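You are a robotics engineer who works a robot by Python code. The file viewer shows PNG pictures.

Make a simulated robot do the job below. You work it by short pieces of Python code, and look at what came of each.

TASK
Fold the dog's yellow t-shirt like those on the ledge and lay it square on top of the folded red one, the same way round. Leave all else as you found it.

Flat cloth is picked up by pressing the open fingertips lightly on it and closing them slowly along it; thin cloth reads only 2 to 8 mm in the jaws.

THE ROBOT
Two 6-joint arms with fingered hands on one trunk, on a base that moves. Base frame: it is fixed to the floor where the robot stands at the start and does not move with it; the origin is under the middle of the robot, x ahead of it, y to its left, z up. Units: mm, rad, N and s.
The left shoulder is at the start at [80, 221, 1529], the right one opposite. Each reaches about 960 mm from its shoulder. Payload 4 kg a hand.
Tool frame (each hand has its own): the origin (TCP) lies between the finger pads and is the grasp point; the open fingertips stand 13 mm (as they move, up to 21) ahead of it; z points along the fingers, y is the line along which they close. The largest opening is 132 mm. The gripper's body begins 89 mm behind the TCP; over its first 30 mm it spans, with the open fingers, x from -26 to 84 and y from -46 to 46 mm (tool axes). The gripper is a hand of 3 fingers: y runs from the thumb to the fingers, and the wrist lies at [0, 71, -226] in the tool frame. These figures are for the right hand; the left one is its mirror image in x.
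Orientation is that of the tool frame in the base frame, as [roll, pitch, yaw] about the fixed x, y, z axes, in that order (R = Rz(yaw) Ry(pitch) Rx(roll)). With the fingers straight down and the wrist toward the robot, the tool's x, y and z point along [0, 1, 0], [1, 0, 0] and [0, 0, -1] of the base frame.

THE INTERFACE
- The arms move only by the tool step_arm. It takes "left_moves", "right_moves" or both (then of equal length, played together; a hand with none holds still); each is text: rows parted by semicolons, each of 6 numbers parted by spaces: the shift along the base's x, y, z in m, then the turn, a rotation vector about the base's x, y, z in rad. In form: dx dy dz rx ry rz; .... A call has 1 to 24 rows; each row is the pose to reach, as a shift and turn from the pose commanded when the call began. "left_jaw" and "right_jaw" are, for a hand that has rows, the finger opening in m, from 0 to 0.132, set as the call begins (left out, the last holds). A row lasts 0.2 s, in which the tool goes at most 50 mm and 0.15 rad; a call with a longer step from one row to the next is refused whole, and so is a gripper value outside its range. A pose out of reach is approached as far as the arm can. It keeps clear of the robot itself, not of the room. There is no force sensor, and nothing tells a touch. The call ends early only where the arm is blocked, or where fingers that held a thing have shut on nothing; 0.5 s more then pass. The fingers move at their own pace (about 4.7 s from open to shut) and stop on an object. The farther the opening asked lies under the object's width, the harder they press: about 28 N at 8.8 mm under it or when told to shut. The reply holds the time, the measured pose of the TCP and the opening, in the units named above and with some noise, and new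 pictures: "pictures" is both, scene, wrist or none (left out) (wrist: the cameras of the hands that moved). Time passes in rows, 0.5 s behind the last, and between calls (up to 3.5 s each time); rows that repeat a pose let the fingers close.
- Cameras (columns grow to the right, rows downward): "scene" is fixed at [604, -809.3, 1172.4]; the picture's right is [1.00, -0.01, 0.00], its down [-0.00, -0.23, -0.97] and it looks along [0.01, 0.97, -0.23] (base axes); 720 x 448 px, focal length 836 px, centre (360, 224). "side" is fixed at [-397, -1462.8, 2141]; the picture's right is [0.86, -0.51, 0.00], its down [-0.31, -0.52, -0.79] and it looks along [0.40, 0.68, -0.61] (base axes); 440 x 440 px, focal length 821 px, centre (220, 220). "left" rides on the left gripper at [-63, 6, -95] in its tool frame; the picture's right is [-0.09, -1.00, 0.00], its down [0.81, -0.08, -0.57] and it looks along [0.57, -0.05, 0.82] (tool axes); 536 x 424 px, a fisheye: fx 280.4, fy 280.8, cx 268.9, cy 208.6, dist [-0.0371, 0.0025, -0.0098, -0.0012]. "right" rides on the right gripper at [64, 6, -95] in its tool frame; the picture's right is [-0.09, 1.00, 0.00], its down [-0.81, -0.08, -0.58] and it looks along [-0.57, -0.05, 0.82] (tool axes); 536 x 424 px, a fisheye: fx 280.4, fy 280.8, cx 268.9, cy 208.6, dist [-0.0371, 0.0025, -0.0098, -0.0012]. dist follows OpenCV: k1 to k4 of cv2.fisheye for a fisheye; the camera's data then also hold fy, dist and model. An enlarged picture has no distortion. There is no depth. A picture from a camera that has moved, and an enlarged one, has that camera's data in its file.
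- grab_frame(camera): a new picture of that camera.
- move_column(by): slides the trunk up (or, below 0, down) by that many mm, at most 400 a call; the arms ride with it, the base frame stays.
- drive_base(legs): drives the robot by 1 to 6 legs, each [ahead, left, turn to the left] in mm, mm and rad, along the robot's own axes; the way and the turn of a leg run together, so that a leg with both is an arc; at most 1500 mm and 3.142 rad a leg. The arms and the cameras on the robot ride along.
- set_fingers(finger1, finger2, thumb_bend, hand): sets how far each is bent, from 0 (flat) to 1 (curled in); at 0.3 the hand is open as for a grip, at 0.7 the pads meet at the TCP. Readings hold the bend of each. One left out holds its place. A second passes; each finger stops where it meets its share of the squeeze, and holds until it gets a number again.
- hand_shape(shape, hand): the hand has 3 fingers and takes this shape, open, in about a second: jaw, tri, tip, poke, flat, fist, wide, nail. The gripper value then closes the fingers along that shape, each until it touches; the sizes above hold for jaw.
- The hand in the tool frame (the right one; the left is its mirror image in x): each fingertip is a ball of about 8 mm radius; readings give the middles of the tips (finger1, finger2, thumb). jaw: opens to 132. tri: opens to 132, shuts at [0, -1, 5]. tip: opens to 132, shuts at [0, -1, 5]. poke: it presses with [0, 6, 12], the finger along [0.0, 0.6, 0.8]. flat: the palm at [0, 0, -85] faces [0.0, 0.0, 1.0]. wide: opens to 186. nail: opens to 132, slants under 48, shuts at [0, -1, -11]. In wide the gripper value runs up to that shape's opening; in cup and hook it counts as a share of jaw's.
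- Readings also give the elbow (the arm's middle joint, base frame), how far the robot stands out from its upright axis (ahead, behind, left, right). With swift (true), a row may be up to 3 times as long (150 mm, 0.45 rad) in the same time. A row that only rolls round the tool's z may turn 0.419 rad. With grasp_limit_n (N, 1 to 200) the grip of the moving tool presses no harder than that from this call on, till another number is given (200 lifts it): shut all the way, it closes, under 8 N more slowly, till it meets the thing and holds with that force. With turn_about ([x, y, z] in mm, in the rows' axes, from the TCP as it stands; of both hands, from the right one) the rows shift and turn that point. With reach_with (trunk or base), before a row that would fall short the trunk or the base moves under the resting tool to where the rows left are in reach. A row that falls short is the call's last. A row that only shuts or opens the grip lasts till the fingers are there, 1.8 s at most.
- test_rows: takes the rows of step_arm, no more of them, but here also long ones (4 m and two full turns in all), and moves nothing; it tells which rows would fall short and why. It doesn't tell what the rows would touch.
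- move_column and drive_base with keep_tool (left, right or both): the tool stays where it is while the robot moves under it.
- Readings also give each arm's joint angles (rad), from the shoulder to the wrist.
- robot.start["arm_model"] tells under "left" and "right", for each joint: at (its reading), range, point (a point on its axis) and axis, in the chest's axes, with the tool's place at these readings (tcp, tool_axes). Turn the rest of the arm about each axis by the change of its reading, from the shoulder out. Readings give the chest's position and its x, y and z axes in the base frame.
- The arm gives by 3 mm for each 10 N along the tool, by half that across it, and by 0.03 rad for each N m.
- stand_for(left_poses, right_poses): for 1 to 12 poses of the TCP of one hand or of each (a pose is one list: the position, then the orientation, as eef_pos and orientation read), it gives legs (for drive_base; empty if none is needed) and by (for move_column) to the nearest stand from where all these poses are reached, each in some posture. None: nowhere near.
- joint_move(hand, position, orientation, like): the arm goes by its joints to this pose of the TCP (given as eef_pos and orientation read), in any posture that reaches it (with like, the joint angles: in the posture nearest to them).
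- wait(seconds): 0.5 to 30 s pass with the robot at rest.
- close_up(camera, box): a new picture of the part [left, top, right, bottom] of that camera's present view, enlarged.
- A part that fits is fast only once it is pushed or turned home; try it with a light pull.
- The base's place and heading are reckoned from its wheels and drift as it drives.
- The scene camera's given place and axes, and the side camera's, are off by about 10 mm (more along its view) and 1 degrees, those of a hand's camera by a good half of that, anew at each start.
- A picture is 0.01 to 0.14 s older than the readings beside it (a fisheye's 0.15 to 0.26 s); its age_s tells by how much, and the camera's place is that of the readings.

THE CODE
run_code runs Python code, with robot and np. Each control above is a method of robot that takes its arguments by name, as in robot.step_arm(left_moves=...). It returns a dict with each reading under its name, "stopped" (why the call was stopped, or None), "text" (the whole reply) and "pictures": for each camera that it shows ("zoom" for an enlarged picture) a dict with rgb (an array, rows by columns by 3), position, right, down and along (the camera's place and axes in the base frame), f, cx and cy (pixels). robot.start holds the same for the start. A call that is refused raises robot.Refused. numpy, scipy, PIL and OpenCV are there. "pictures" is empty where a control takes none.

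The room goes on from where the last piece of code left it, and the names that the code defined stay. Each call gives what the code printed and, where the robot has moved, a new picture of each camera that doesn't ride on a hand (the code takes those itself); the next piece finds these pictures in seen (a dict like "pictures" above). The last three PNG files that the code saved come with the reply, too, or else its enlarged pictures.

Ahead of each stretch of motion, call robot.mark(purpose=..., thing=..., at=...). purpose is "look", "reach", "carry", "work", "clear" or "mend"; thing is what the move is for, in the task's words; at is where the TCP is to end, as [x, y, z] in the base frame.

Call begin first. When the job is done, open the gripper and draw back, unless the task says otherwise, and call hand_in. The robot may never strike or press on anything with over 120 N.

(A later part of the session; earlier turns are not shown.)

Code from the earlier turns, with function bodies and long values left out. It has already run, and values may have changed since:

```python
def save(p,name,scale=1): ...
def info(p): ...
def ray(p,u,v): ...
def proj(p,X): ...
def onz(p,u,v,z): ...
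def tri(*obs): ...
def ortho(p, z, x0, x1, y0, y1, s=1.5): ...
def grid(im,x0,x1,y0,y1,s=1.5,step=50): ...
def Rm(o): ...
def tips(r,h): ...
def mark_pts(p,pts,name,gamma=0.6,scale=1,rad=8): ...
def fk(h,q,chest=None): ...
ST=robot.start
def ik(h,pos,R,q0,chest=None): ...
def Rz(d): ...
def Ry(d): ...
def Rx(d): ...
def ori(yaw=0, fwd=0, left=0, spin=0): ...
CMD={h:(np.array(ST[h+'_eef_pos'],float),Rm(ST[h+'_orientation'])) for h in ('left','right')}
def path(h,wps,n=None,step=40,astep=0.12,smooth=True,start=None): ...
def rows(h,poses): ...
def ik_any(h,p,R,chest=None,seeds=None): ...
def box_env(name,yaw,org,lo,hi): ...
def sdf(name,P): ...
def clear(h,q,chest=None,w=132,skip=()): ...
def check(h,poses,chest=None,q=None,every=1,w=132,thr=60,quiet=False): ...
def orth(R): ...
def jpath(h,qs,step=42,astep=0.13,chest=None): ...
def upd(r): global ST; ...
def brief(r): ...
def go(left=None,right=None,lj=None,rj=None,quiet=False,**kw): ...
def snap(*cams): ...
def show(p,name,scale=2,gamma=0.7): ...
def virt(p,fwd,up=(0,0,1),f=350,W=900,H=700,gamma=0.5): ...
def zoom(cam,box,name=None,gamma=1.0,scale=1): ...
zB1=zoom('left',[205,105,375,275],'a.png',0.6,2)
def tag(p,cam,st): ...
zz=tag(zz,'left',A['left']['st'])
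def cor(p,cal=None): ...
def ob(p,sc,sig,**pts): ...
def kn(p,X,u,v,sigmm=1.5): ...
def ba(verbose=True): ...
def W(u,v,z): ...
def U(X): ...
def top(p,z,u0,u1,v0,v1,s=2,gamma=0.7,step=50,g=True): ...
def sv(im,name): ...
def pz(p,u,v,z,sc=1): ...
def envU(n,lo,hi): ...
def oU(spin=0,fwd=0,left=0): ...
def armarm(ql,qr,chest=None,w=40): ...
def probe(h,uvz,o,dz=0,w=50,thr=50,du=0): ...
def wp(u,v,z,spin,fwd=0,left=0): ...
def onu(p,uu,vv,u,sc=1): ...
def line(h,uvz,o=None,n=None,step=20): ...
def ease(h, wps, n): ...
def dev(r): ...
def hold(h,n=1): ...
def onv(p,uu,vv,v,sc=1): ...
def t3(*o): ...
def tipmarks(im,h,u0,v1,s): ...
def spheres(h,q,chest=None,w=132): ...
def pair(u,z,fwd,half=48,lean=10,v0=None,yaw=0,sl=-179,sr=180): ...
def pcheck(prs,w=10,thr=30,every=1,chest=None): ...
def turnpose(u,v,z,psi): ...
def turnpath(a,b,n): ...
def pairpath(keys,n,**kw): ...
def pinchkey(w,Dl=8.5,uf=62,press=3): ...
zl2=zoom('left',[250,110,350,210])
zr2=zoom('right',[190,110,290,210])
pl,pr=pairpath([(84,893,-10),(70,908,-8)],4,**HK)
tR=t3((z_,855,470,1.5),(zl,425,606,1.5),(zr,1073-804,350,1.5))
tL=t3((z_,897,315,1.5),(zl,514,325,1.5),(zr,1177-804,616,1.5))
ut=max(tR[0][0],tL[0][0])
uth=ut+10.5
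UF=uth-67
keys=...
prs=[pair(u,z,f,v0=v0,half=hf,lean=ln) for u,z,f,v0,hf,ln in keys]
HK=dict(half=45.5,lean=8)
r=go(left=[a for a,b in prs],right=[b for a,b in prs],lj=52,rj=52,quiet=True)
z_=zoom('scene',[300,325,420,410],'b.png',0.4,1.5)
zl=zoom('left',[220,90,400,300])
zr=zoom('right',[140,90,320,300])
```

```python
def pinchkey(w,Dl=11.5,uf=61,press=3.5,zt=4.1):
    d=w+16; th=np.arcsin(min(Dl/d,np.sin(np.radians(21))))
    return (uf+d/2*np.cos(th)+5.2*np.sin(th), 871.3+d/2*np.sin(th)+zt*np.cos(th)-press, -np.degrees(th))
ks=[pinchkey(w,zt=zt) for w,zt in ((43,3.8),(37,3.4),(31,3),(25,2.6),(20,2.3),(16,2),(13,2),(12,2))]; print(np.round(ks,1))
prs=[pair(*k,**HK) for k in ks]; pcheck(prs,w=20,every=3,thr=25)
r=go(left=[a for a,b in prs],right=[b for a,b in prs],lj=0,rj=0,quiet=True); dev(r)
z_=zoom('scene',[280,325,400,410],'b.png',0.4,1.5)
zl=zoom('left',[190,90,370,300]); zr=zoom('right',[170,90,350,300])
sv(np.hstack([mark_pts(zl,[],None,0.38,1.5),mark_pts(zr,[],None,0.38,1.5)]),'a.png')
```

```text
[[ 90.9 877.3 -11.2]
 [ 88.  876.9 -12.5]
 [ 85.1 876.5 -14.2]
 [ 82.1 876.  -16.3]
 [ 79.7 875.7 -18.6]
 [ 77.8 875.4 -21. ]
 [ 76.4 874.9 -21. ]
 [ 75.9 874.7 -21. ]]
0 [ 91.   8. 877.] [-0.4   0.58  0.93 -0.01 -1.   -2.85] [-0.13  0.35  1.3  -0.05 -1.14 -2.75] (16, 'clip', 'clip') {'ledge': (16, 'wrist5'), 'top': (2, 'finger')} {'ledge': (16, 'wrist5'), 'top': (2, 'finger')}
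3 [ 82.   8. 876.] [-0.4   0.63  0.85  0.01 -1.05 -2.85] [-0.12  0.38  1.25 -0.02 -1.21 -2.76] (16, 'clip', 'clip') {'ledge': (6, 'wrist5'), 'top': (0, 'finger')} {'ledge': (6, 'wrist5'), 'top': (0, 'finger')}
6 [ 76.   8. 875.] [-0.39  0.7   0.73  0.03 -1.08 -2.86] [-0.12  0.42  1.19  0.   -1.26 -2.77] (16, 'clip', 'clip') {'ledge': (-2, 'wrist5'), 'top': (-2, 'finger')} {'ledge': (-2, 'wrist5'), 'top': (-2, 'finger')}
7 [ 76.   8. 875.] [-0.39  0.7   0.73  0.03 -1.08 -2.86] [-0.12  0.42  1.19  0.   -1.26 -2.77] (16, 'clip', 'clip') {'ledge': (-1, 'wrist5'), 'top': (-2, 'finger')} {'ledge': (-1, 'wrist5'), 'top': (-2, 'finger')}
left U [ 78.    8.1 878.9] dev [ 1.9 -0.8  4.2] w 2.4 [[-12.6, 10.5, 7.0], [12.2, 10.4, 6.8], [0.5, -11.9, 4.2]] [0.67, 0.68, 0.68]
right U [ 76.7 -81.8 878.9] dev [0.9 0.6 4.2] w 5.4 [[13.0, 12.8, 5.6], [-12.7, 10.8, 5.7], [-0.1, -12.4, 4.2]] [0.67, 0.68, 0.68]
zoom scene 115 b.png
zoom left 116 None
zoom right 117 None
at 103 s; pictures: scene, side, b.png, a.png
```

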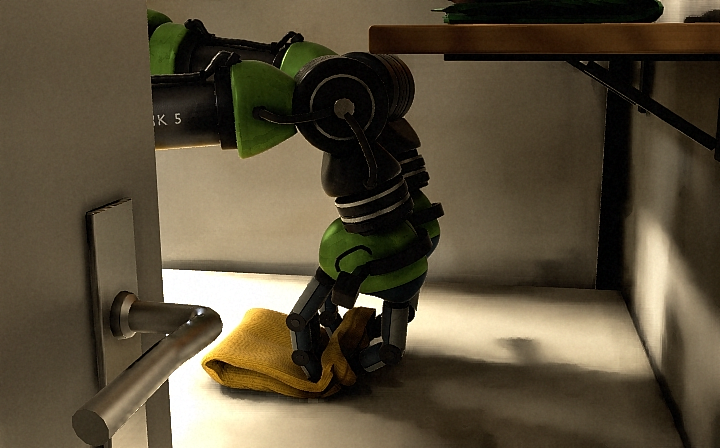

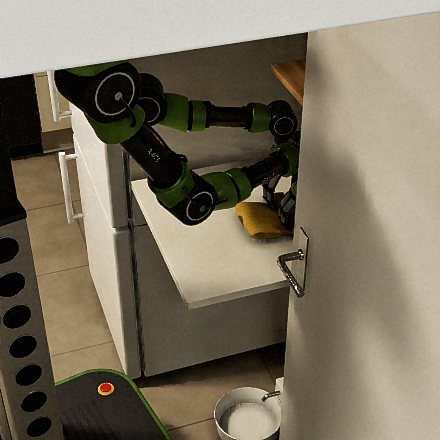

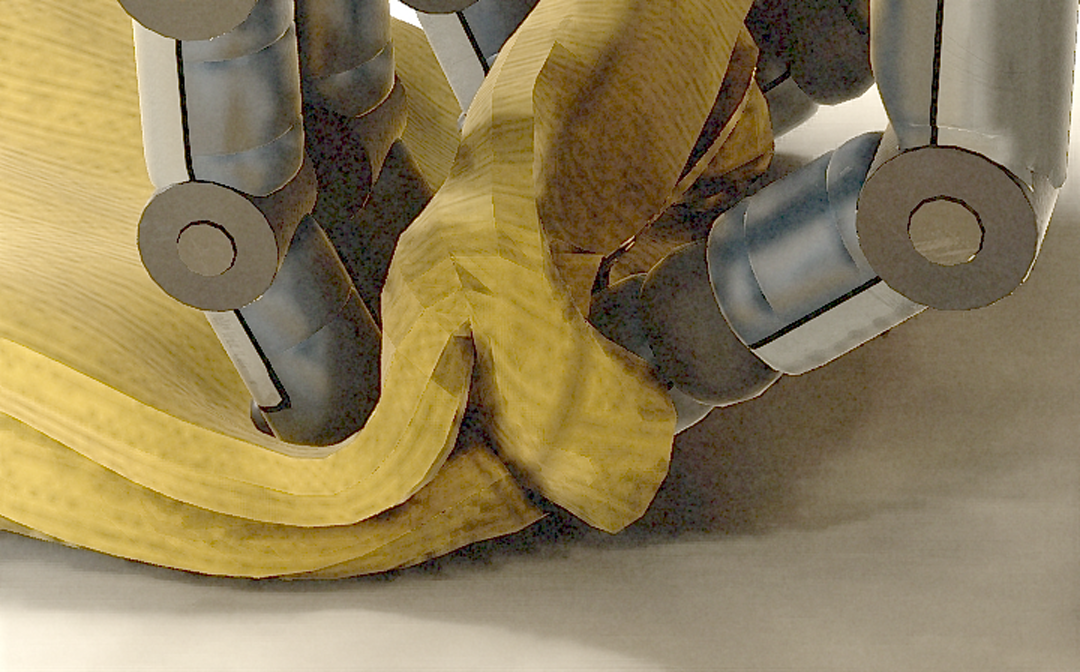

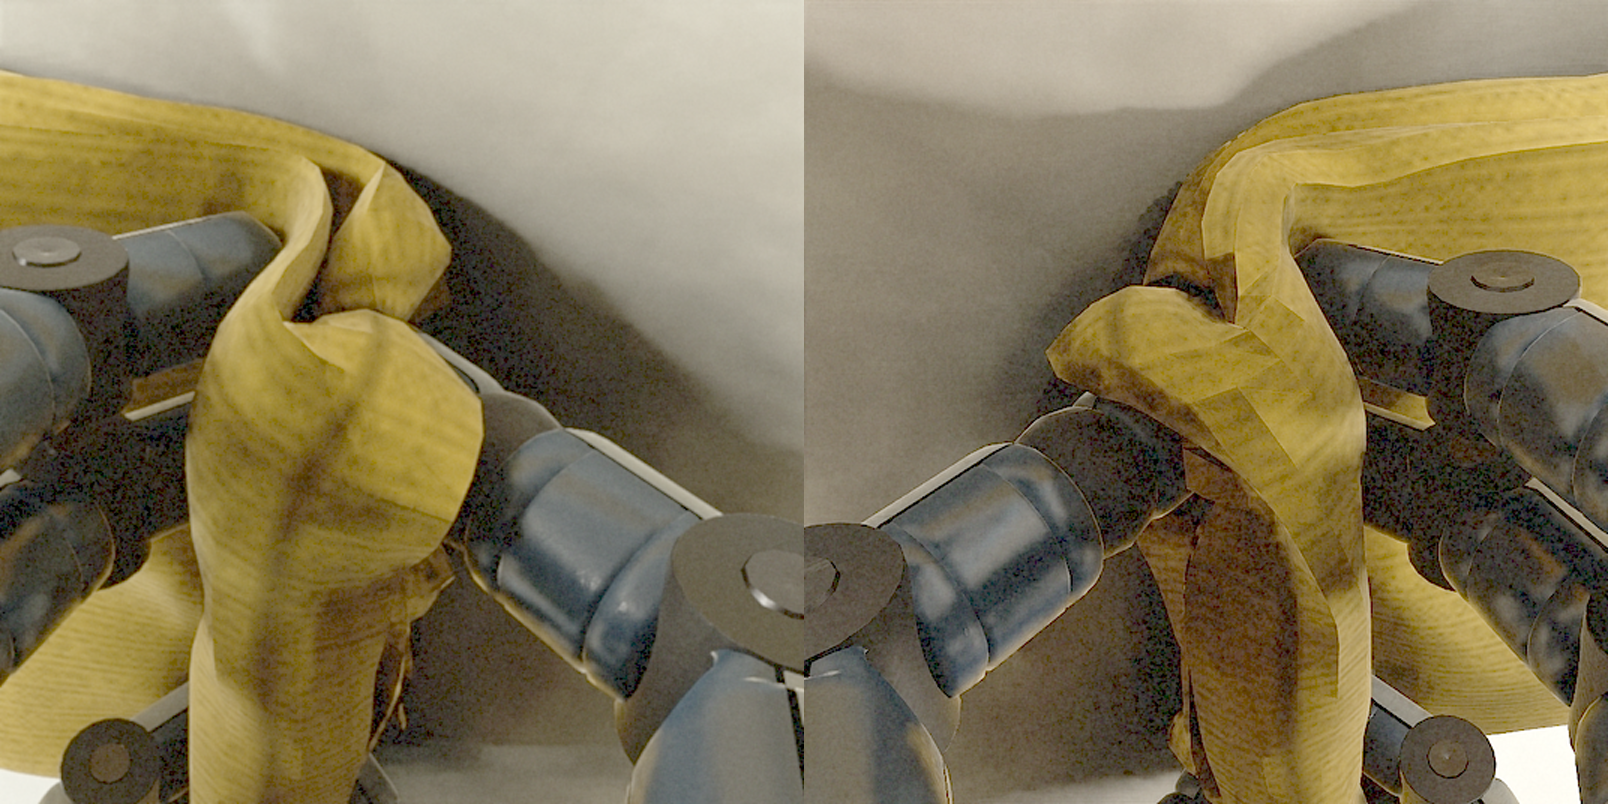

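```python
pl,pr=pairpath([(72,890,-16),(55,945,-4)],6,**HK); pcheck(list(zip(pl,pr)),w=10,every=2,thr=25)
robot.mark(purpose='carry',thing="folded yellow t-shirt",at=W(190,6,1228).tolist())
r=go(left=pl,right=pr,quiet=True); dev(r)
z_=zoom('scene',[170,260,400,420],'b.png',0.4,1.5)
zl=zoom('left',[170,60,390,340]); zr=zoom('right',[150,60,370,340])
sv(np.hstack([mark_pts(zl,[],None,0.38,1.5),mark_pts(zr,[],None,0.38,1.5)]),'a.png')
```

```text
0 [ 74.   9. 883.] [-0.4   0.62  0.88  0.02 -1.11 -2.85] [-0.12  0.38  1.28 -0.01 -1.26 -2.76] (16, 'clip', 'clip') {'ledge': (3, 'wrist5'), 'top': (7, 'finger')} {'ledge': (3, 'wrist5'), 'top': (8, 'finger')}
2 [ 68.   9. 903.] [-0.41  0.51  1.13 -0.01 -1.15 -2.84] [-0.14  0.3   1.45 -0.05 -1.26 -2.74] (16, 'clip', 'clip') {'ledge': (23, 'wrist5')} {'ledge': (23, 'wrist5')}
4 [ 60.   8. 930.] [-0.42  0.42  1.34 -0.04 -1.18 -2.83] [-0.16  0.23  1.62 -0.09 -1.26 -2.73] (16, 'clip', 'clip') {} {}
5 [ 55.   8. 945.] [-0.43  0.38  1.44 -0.05 -1.19 -2.83] [-0.18  0.2   1.7  -0.12 -1.27 -2.72] (16, 'clip', 'clip') {} {}
left U [ 55.    8.3 944.9] dev [-0.  -0.2 -0.1] w 1.5 [[-12.0, 9.5, 6.1], [11.7, 9.0, 5.8], [-0.4, -9.5, 4.2]] [0.69, 0.69, 0.69]
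right U [ 54.2 -81.9 945.1] dev [-0.7  0.7  0.1] w 5.4 [[11.8, 9.4, 3.8], [-12.4, 6.7, 6.4], [0.1, -11.1, 2.8]] [0.7, 0.7, 0.67]
zoom scene 118 b.png
zoom left 119 None
zoom right 120 None
at 106 s; pictures: scene, side, b.png, a.png
```

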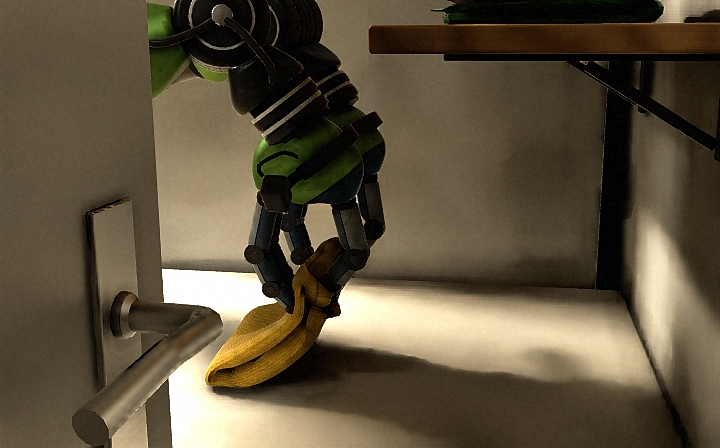

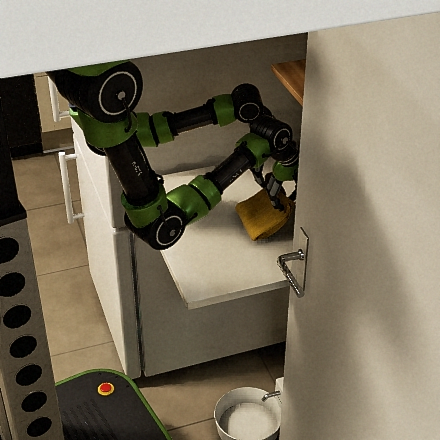

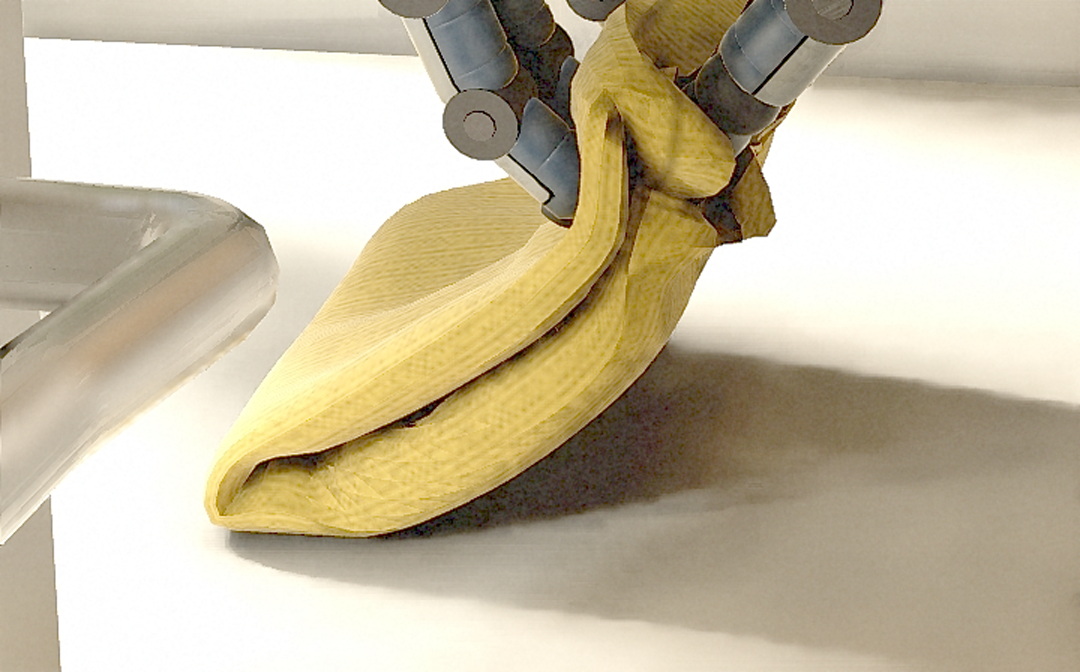

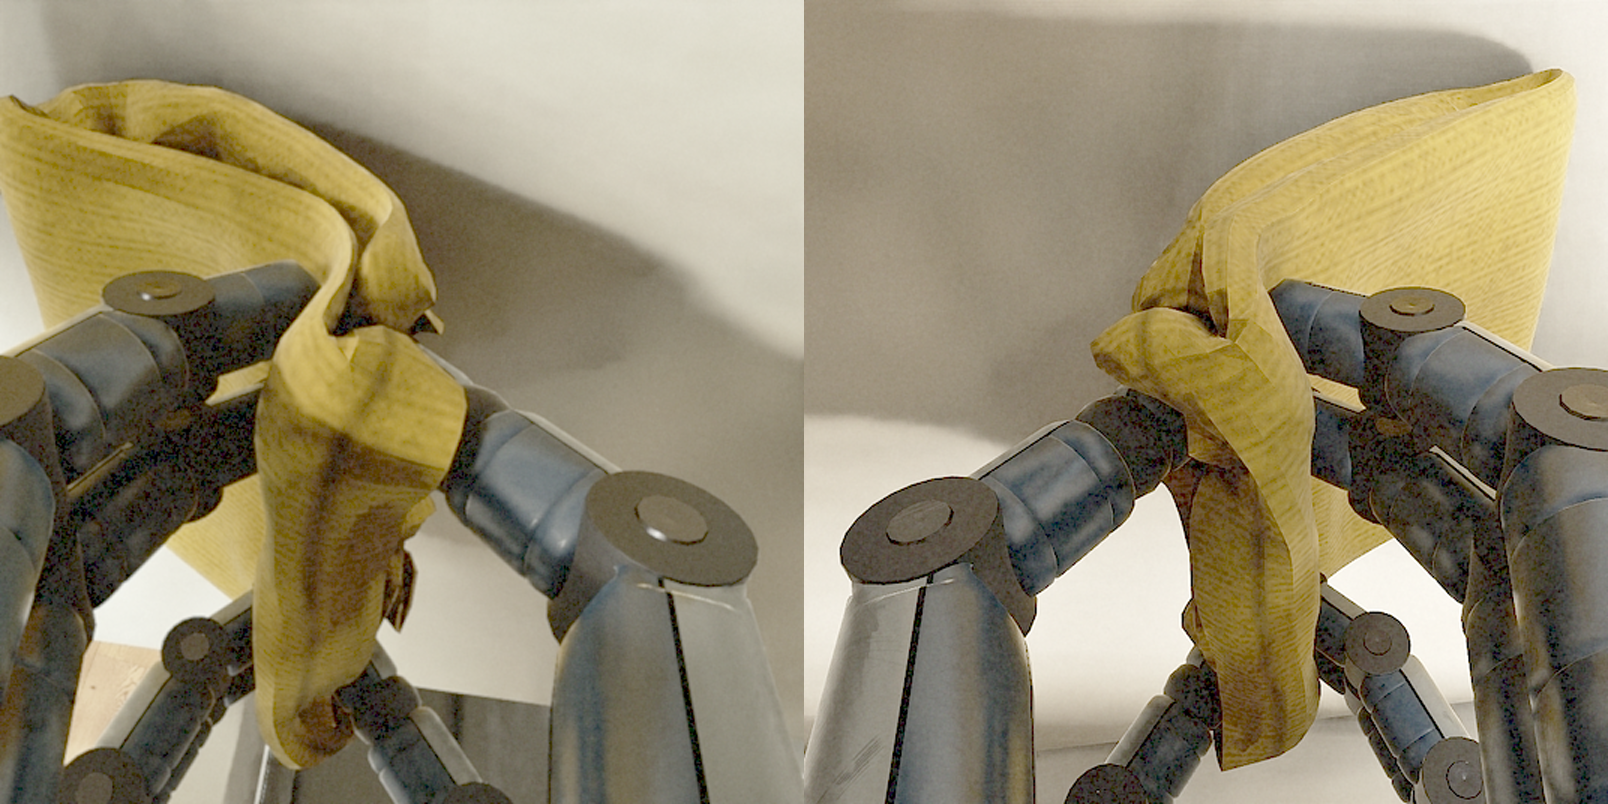

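```python
pl,pr=pairpath([(35,1010,12),(30,1090,35)],10,**HK); pcheck(list(zip(pl,pr)),w=10,every=3,thr=25)
r=go(left=pl,right=pr,quiet=True); dev(r)
z_=zoom('scene',[150,50,430,330],'b.png',0.4,1.5)
M=snap('left','right')
sv(np.hstack([mark_pts(M['left'],[],None,0.5,1.5),mark_pts(M['right'],[],None,0.5,1.5)]),'a.png')
```

```text
0 [ 49.   8. 962.] [-0.44  0.32  1.56 -0.07 -1.19 -2.82] [-0.2   0.15  1.8  -0.15 -1.26 -2.71] (16, 'clip', 'clip') {} {}
3 [  35.    8. 1008.] [-0.47  0.2   1.82 -0.14 -1.12 -2.8 ] [-0.25  0.04  2.02 -0.26 -1.19 -2.68] (16, 'clip', 'clip') {} {}
6 [  31.    8. 1051.] [-0.5   0.12  1.98 -0.22 -1.   -2.78] [-0.31 -0.04  2.16 -0.39 -1.07 -2.63] (16, 'clip', 'clip') {} {}
9 [  30.    9. 1090.] [-0.53  0.04  2.09 -0.32 -0.84 -2.74] [-0.36 -0.11  2.25 -0.54 -0.92 -2.55] (16, 'clip', 'clip') {} {}
left U [  30.     8.3 1089.1] dev [-0.1 -0.2 -0.9] w 1.5 [[-12.5, 7.8, 6.3], [11.8, 7.5, 5.4], [-0.3, -10.8, 3.3]] [0.7, 0.7, 0.68]
right U [  28.4  -81.7 1090.8] dev [-1.4  1.1  0.8] w 5.1 [[11.7, 7.4, 4.0], [-12.2, 7.5, 4.8], [0.1, -11.1, 2.8]] [0.7, 0.7, 0.68]
zoom scene 121 b.png
snap left 122
snap right 123
at 110 s; pictures: scene, side, b.png, a.png
```

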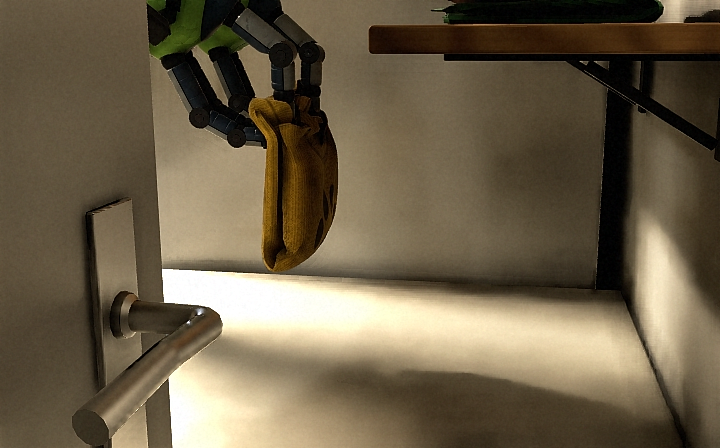

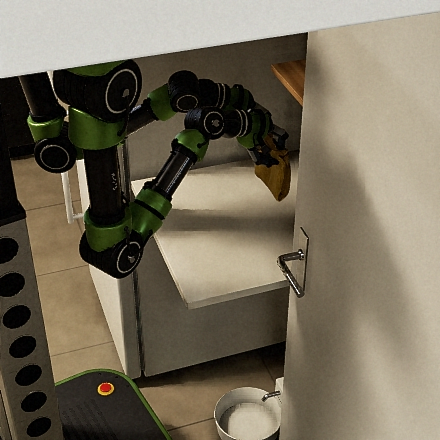

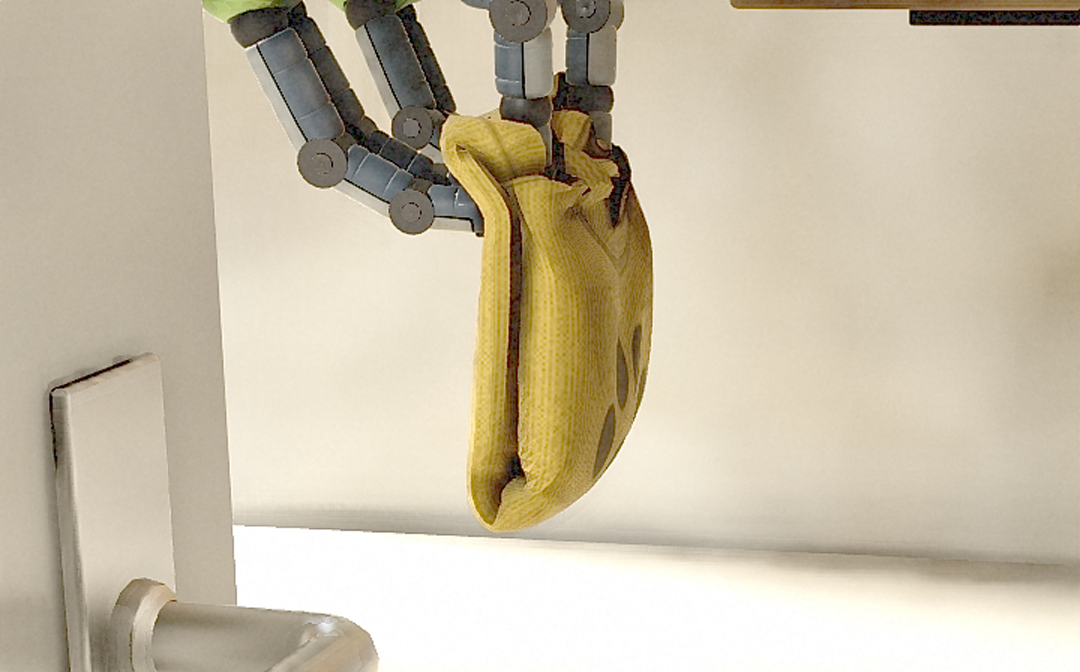

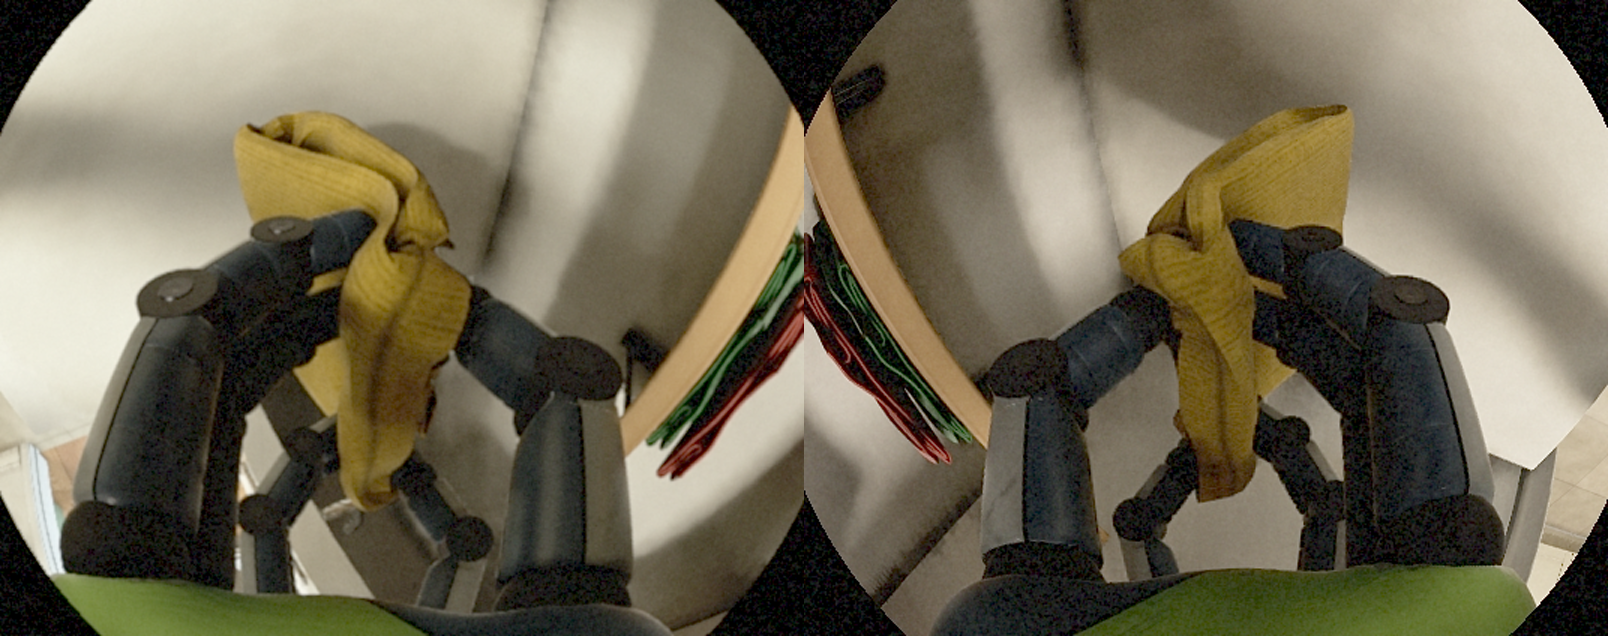

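```python
print('bottom',onv(z_,495,530,-108,1.5),'front',onv(z_,652,280,-40,1.5))
pl,pr=pairpath([(32,1200,50),(55,1310,64),(115,1358,70)],14,**HK); pcheck(list(zip(pl,pr)),w=10,every=3,thr=60)
t=robot.test_rows(left_moves=rows('left',pl),right_moves=rows('right',pr))['text'];print(t)
assert 'every row is in reach' in t
r=go(left=pl,right=pr,quiet=True); dev(r)
M=snap('left','right'); show(M['left'],'a.png',2,0.6); show(M['right'],'b.png',2,0.6)
```

```text
bottom [  30.9 -108.   973.3] front [  73.8  -40.  1051.4]
0 [  30.    9. 1112.] [-0.54  0.04  2.12 -0.33 -0.83 -2.74] [-0.37 -0.11  2.28 -0.57 -0.91 -2.56] (16, 'clip', 'clip') {} {}
3 [  31.    9. 1176.] [-0.55  0.05  2.22 -0.38 -0.8  -2.75] [-0.4  -0.09  2.38 -0.64 -0.89 -2.58] (16, 'clip', 'clip') {} {}
6 [  36.    8. 1241.] [-0.56  0.09  2.29 -0.4  -0.76 -2.77] [-0.42 -0.04  2.45 -0.68 -0.86 -2.63] (16, 'clip', 'clip') {} {}
9 [  52.    8. 1303.] [-0.55  0.18  2.3  -0.4  -0.71 -2.81] [-0.4   0.05  2.47 -0.67 -0.81 -2.7 ] (16, 'clip', 'clip') {} {}
12 [  94.    8. 1347.] [-0.51  0.3   2.21 -0.36 -0.64 -2.84] [-0.33  0.18  2.39 -0.59 -0.74 -2.76] (16, 'clip', 'clip') {} {}
13 [ 115.    8. 1358.] [-0.5   0.35  2.15 -0.35 -0.59 -2.85] [-0.3   0.22  2.34 -0.56 -0.7  -2.78] (16, 'clip', 'clip') {} {}
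every row is in reach
left fingertips at the last pose, as now bent (base frame): [[661.0, -33.0, 1347.0], [653.0, -56.0, 1349.0], [662.0, -45.0, 1366.0]]
right fingertips at the last pose, as now bent (base frame): [[637.0, -143.0, 1349.0], [640.0, -119.0, 1351.0], [643.0, -133.0, 1368.0]]
left U [ 114.9    8.5 1357.2] dev [-0.1 -0.  -0.8] w 1.5 [[-12.5, 7.8, 6.3], [11.8, 7.5, 5.4], [-0.3, -10.8, 3.3]] [0.7, 0.7, 0.69]
right U [ 113.9  -81.7 1359. ] dev [-0.9  1.   1. ] w 5.1 [[11.7, 7.4, 4.0], [-12.2, 7.5, 4.8], [0.1, -11.1, 2.8]] [0.7, 0.71, 0.68]
snap left 124
snap right 125
at 115 s; pictures: scene, side, a.png, b.png
```

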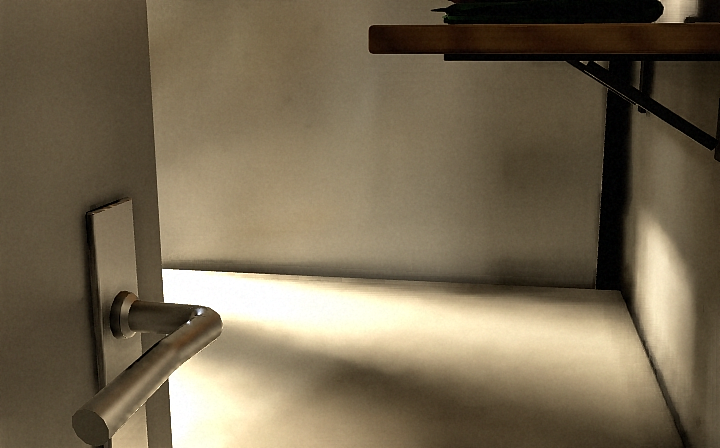

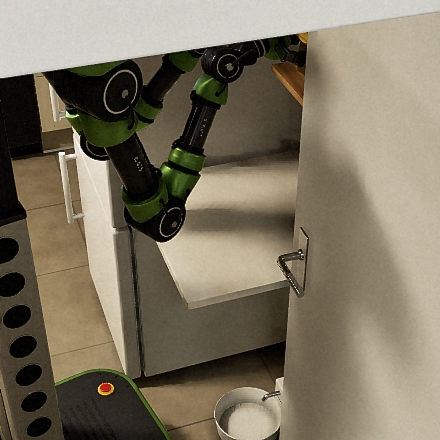

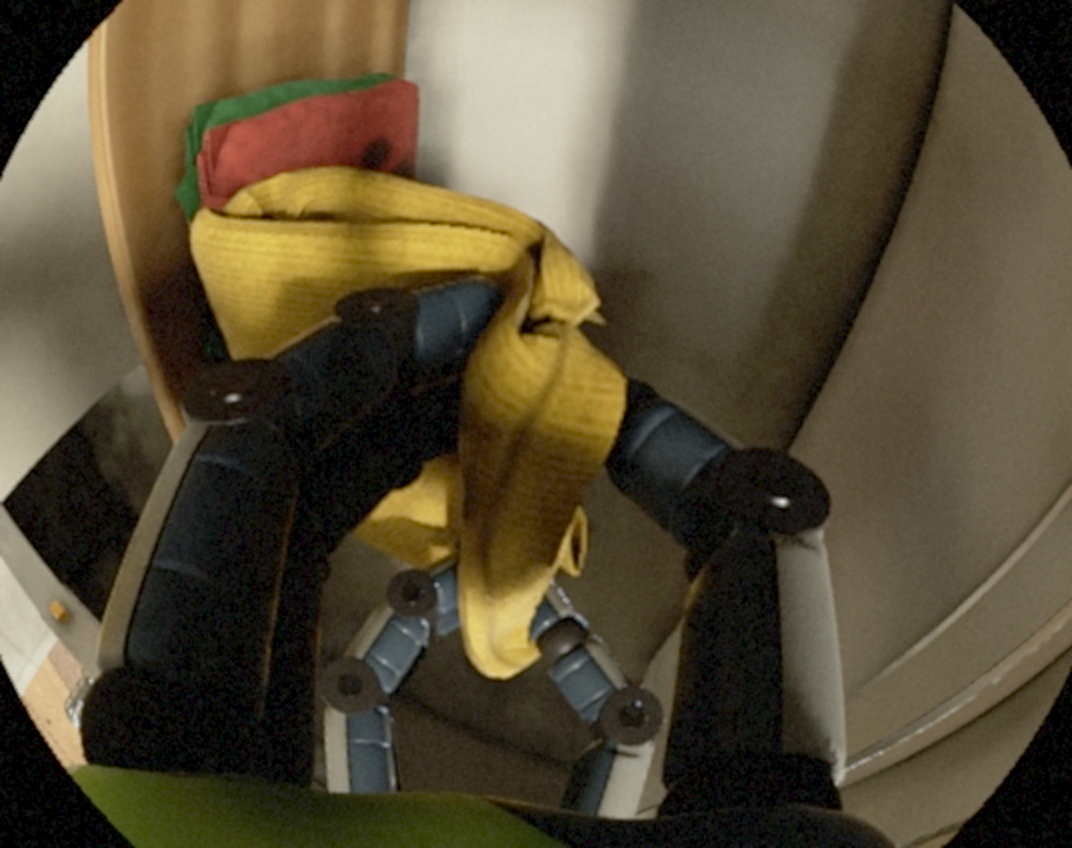

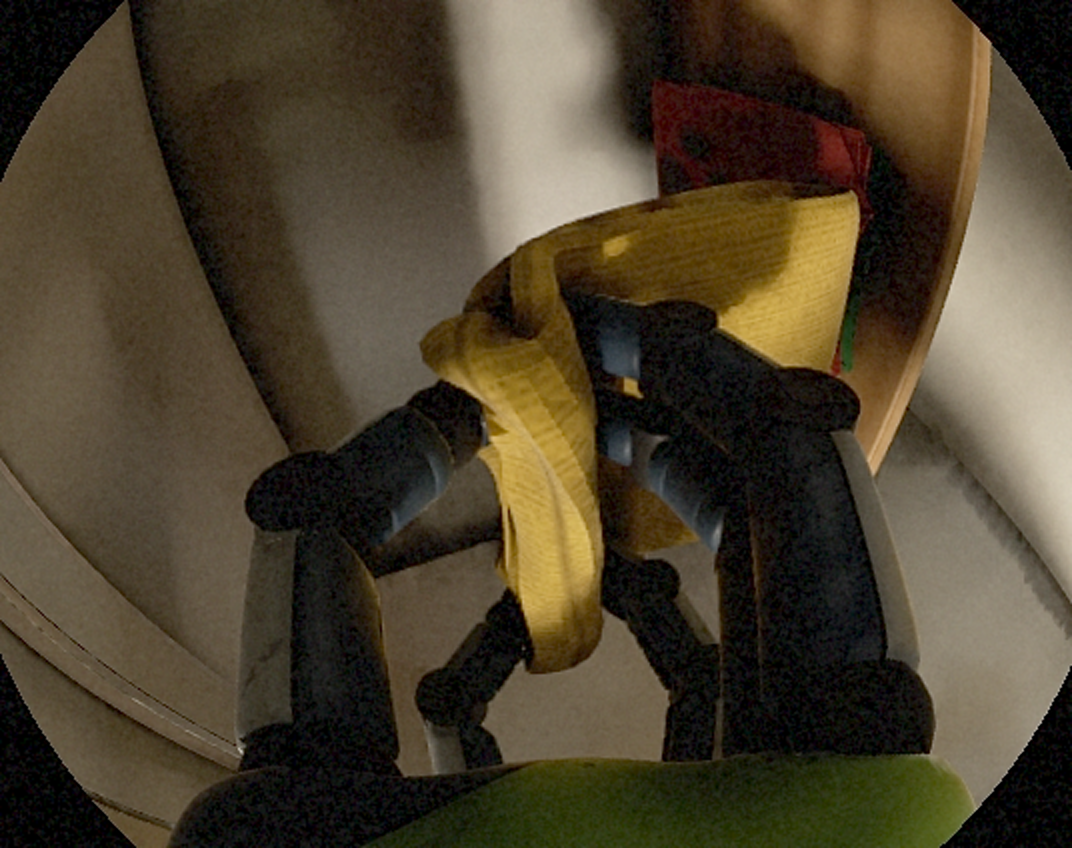

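```python
L,R_=M['left'],M['right']
print('farL',t3((L,417,86,2),(zB1,997,720,2),(zz,408,350,1)),'farR',t3((R_,652,82,2),(zB1,460,952,2),(zz,177,327,1)))
print('rt4',t3((L,376,152,2),(zB1,793,692,2)),'rt1',t3((R_,693,143,2),(zB1,496,828,2)))
print('hemL',t3((L,204,133,2),(zB1,815,187,2)),'hemR',t3((R_,866,133,2),(zB1,48,604,2)))
print('cab back',[onu(L,a,b,368,2) for a,b in((930,120),(850,330))],[onu(R_,a,b,368,2) for a,b in((160,150),(240,355))])
print('cab front',[pz(L,a,b,1503,2) for a,b in((1000,560),(900,655))],[pz(R_,a,b,1503,2) for a,b in((50,525),(160,645))])
print('packet corners L',t3((L,192,222,2),(R_,697,541,2)),'R',t3((R_,857,194,2),(L,357,535,2)))
sv(np.hstack([top(L,1208,120,380,-160,80,2.8,0.6,20),top(R_,1208,120,380,-160,80,2.8,0.5,20)]),'a.png')
```

```text
farL (array([ 311.3,   26.5, 1212.1]), [1.9, 1.5, 0.6]) farR (array([ 316.9, -107.7, 1212.4]), [1.3, 1.5, 0.6])
rt4 (array([ 286.6,   -9.2, 1200.9]), [1.1, 1.1]) rt1 (array([ 277.3,  -77.8, 1210.9]), [1.1, 1.1])
hemL (array([ 169.8,   35.9, 1197.7]), [1.4, 1.4]) hemR (array([ 170.9, -114.3, 1197.1]), [0.4, 0.4])
cab back [array([ 368.,   80., 1499.]), array([ 368.,  -74., 1498.])] [array([ 368., -134., 1503.]), array([ 368.,   24., 1503.])]
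cab front [array([ 131.5,   -9.5, 1503. ]), array([ 129.5,  -66. , 1503. ])] [array([ 125.2,  -83.3, 1503. ]), array([ 120.4,  -23.1, 1503. ])]
packet corners L (array([ 112.6,   35.3, 1291. ]), [16.2, 16.2]) R (array([ 121. , -115.5, 1281.2]), [11.3, 11.3])
at 115 s; pictures: a.png
```

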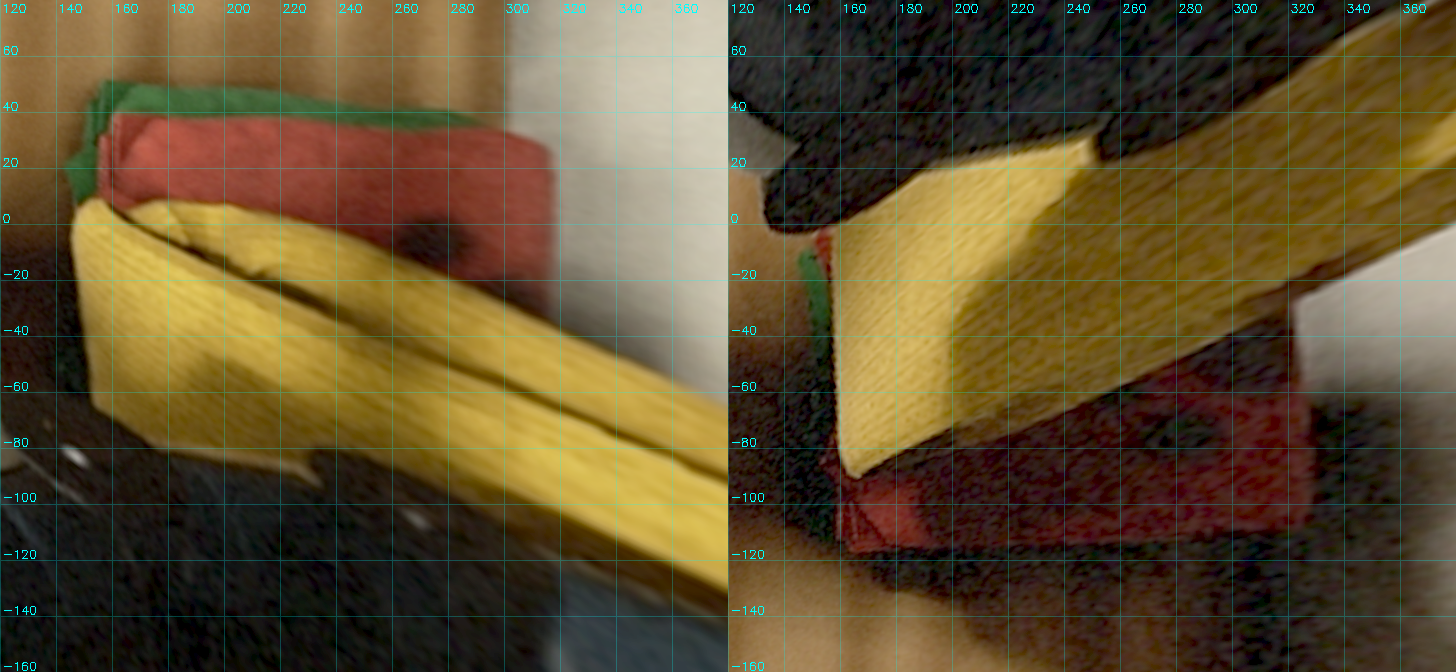

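```python
cl=pz(L,192,222,1246,2); cr=pz(R_,857,194,1246,2); print(cl,cr)
envU('cab',(55,-400,1498),(400,257,2200))
V0=-37+(-40-(cl[1]+cr[1])/2); V0=float(np.clip(V0,-42,-35)); print('V0',V0)
pl,pr=pairpath([(200,1356,70),(275,1349,70),(298,1336,70)],8,**HK)
tmp=dict(CMD); CMD['left']=pl[-1];CMD['right']=pr[-1]
pl2,pr2=pairpath([(293,1325,69),(262,1306,64),(238,1286,58)],6,**HK); CMD.update(tmp)
pl+=pl2;pr+=pr2
pcheck(list(zip(pl,pr)),w=10,every=2,thr=60)
t=robot.test_rows(left_moves=rows('left',pl),right_moves=rows('right',pr))['text'];print(t)
assert 'every row is in reach' in t
robot.mark(purpose='carry',thing="folded yellow t-shirt onto the red one",at=W(203,6,1229).tolist())
r=go(left=pl,right=pr,quiet=True); dev(r)
M=snap('left','right'); show(M['left'],'a.png',2,0.6); show(M['right'],'b.png',2,0.5)
```

```text
[ 123.3   22.4 1246. ] [ 133.7 -105.2 1246. ]
V0 -35.599999999999994
0 [ 138.    9. 1358.] [-0.48  0.39  2.08 -0.34 -0.56 -2.85] [-0.27  0.26  2.28 -0.54 -0.67 -2.78] (16, 'clip', 'clip') {'cab': (57, 'palm')} {'cab': (57, 'palm')}
2 [ 185.   10. 1357.] [-0.45  0.47  1.92 -0.33 -0.49 -2.84] [-0.22  0.34  2.14 -0.5  -0.61 -2.77] (16, 'clip', 'clip') {'cab': (56, 'palm')} {'cab': (56, 'palm')}
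4 [ 232.   10. 1354.] [-0.43  0.57  1.74 -0.33 -0.4  -2.82] [-0.18  0.43  1.99 -0.48 -0.54 -2.76] (16, 'clip', 'clip') {'cab': (58, 'palm')} {'cab': (58, 'palm')}
6 [ 278.   10. 1348.] [-0.41  0.66  1.55 -0.37 -0.31 -2.76] [-0.15  0.5   1.83 -0.49 -0.45 -2.72] (16, 'clip', 'clip') {} {}
8 [ 292.   10. 1324.] [-0.4   0.67  1.47 -0.43 -0.26 -2.69] [-0.14  0.5   1.76 -0.53 -0.41 -2.67] (16, 'clip', 'clip') {'wallF': (58, 'finger')} {'wallF': (58, 'finger')}
10 [ 268.   10. 1309.] [-0.41  0.61  1.57 -0.33 -0.37 -2.78] [-0.15  0.46  1.85 -0.47 -0.51 -2.72] (16, 'clip', 'clip') {} {}
12 [ 247.   10. 1294.] [-0.42  0.58  1.65 -0.28 -0.49 -2.83] [-0.17  0.43  1.91 -0.43 -0.62 -2.76] (16, 'clip', 'clip') {'pile': (55, 'finger')} {'pile': (55, 'finger')}
13 [ 238.   10. 1286.] [-0.42  0.56  1.68 -0.26 -0.54 -2.85] [-0.17  0.42  1.93 -0.41 -0.67 -2.78] (16, 'clip', 'clip') {'pile': (49, 'finger')} {'pile': (49, 'finger')}
every row is in reach
left fingertips at the last pose, as now bent (base frame): [[780.0, -55.0, 1274.0], [772.0, -77.0, 1277.0], [785.0, -67.0, 1293.0]]
right fingertips at the last pose, as now bent (base frame): [[756.0, -165.0, 1277.0], [759.0, -141.0, 1279.0], [766.0, -155.0, 1294.0]]
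left U [ 238.2    9.5 1285.6] dev [ 0.2 -0.4 -0.4] w 1.8 [[-12.5, 7.8, 6.3], [11.8, 7.5, 5.4], [-0.3, -10.8, 3.3]] [0.7, 0.7, 0.69]
right U [ 236.7  -80.7 1286.1] dev [-1.2  0.7  0.1] w 5.1 [[11.7, 7.4, 4.0], [-12.2, 7.5, 4.8], [0.1, -11.1, 2.8]] [0.7, 0.7, 0.68]
snap left 126
snap right 127
at 120 s; pictures: scene, side, a.png, b.png
```

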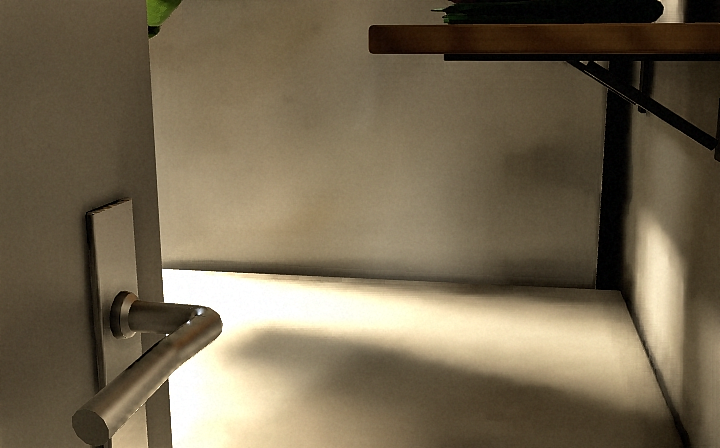

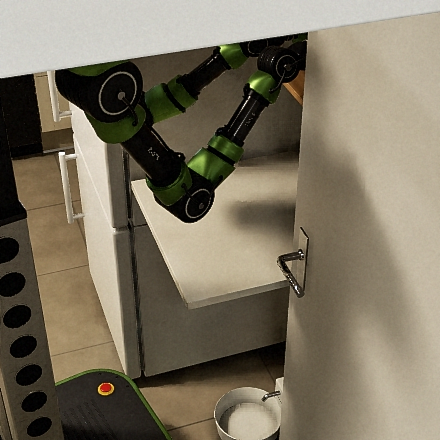

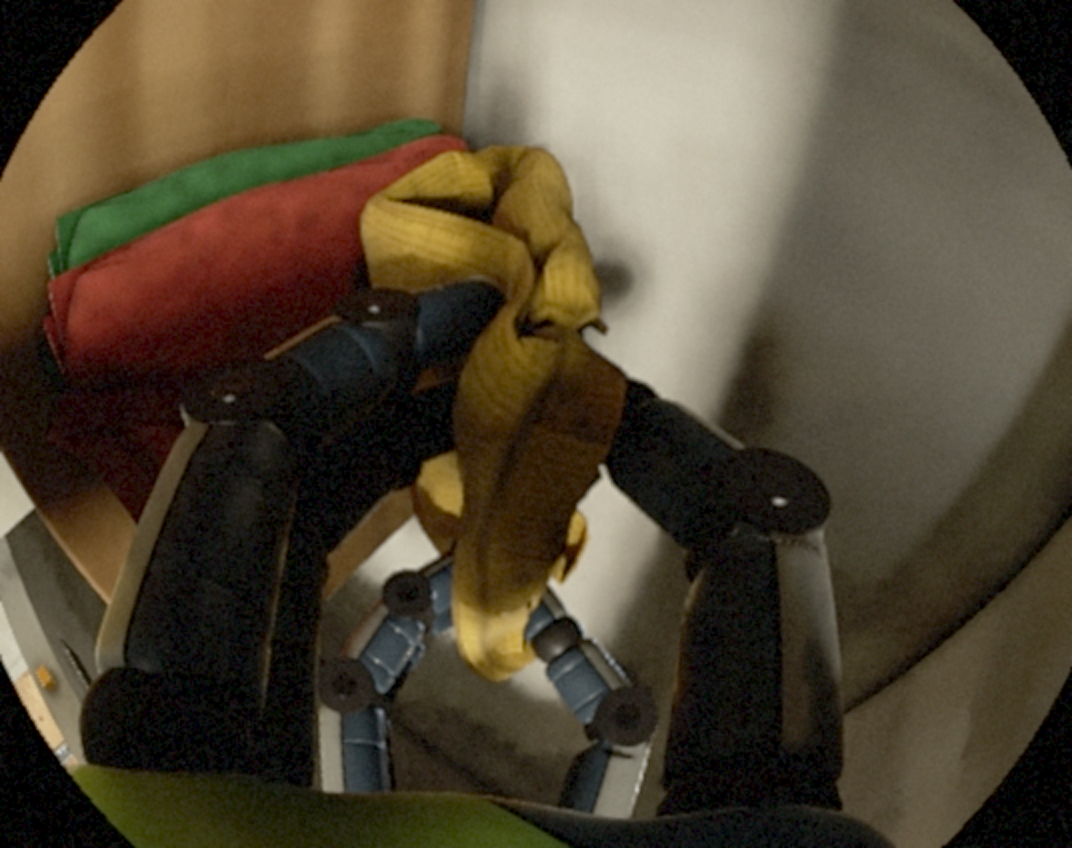

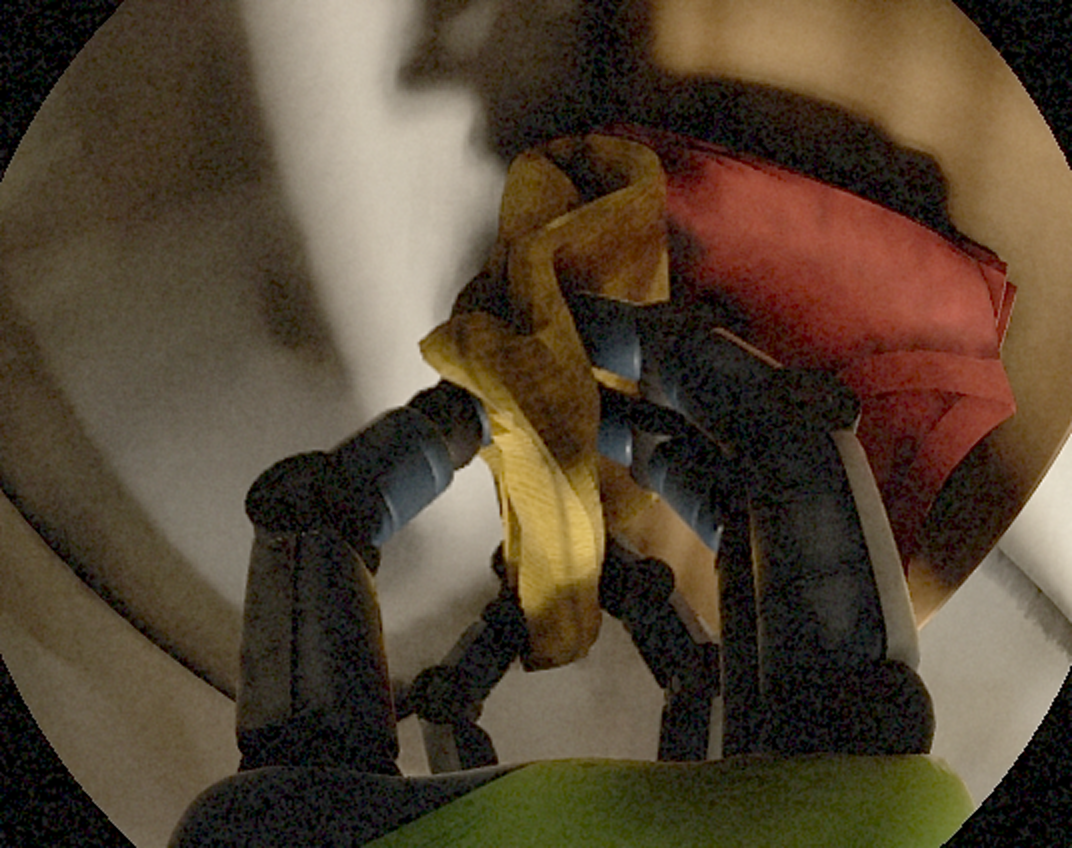

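```python
import inspect
print(V0,HK)
print({h:(np.round(U(CMD[h][0]),1) if True else 0) for h in CMD})
```

```text
-35.599999999999994 {'half': 45.5, 'lean': 8}
{'left': array([ 238. ,    9.9, 1286. ]), 'right': array([ 238. ,  -81.1, 1286. ])}
at 120 s; pictures: none, as the robot has not moved
```

```python
S=snap('left','right')
show(S['left'],'a.png',2,0.7); show(S['right'],'b.png',2,0.7)
z=zoom('scene',[330,0,720,200],'c.png',0.8)
print(ST.keys())
```

```text
snap left 128
snap right 129
zoom scene 130 c.png
dict_keys(['stopped', 'text', 'clock', 'left_eef_pos', 'left_orientation', 'left_width', 'left_shape', 'left_bend', 'left_fingertips', 'left_joint angles', 'left_elbow', 'right_eef_pos', 'right_orientation', 'right_width', 'right_shape', 'right_bend', 'right_fingertips', 'right_joint angles', 'right_elbow', 'trunk travel left (down, up)', 'robot x, y, heading', 'stands out', 'chest position', 'chest axes', 'pictures', 'arm_model', "left joints allow a turn about the tool's z of", 'stopped in row 6 (left hand)', "right joints allow a turn about the tool's z of"])
at 120 s; pictures: a.png, b.png, c.png
```

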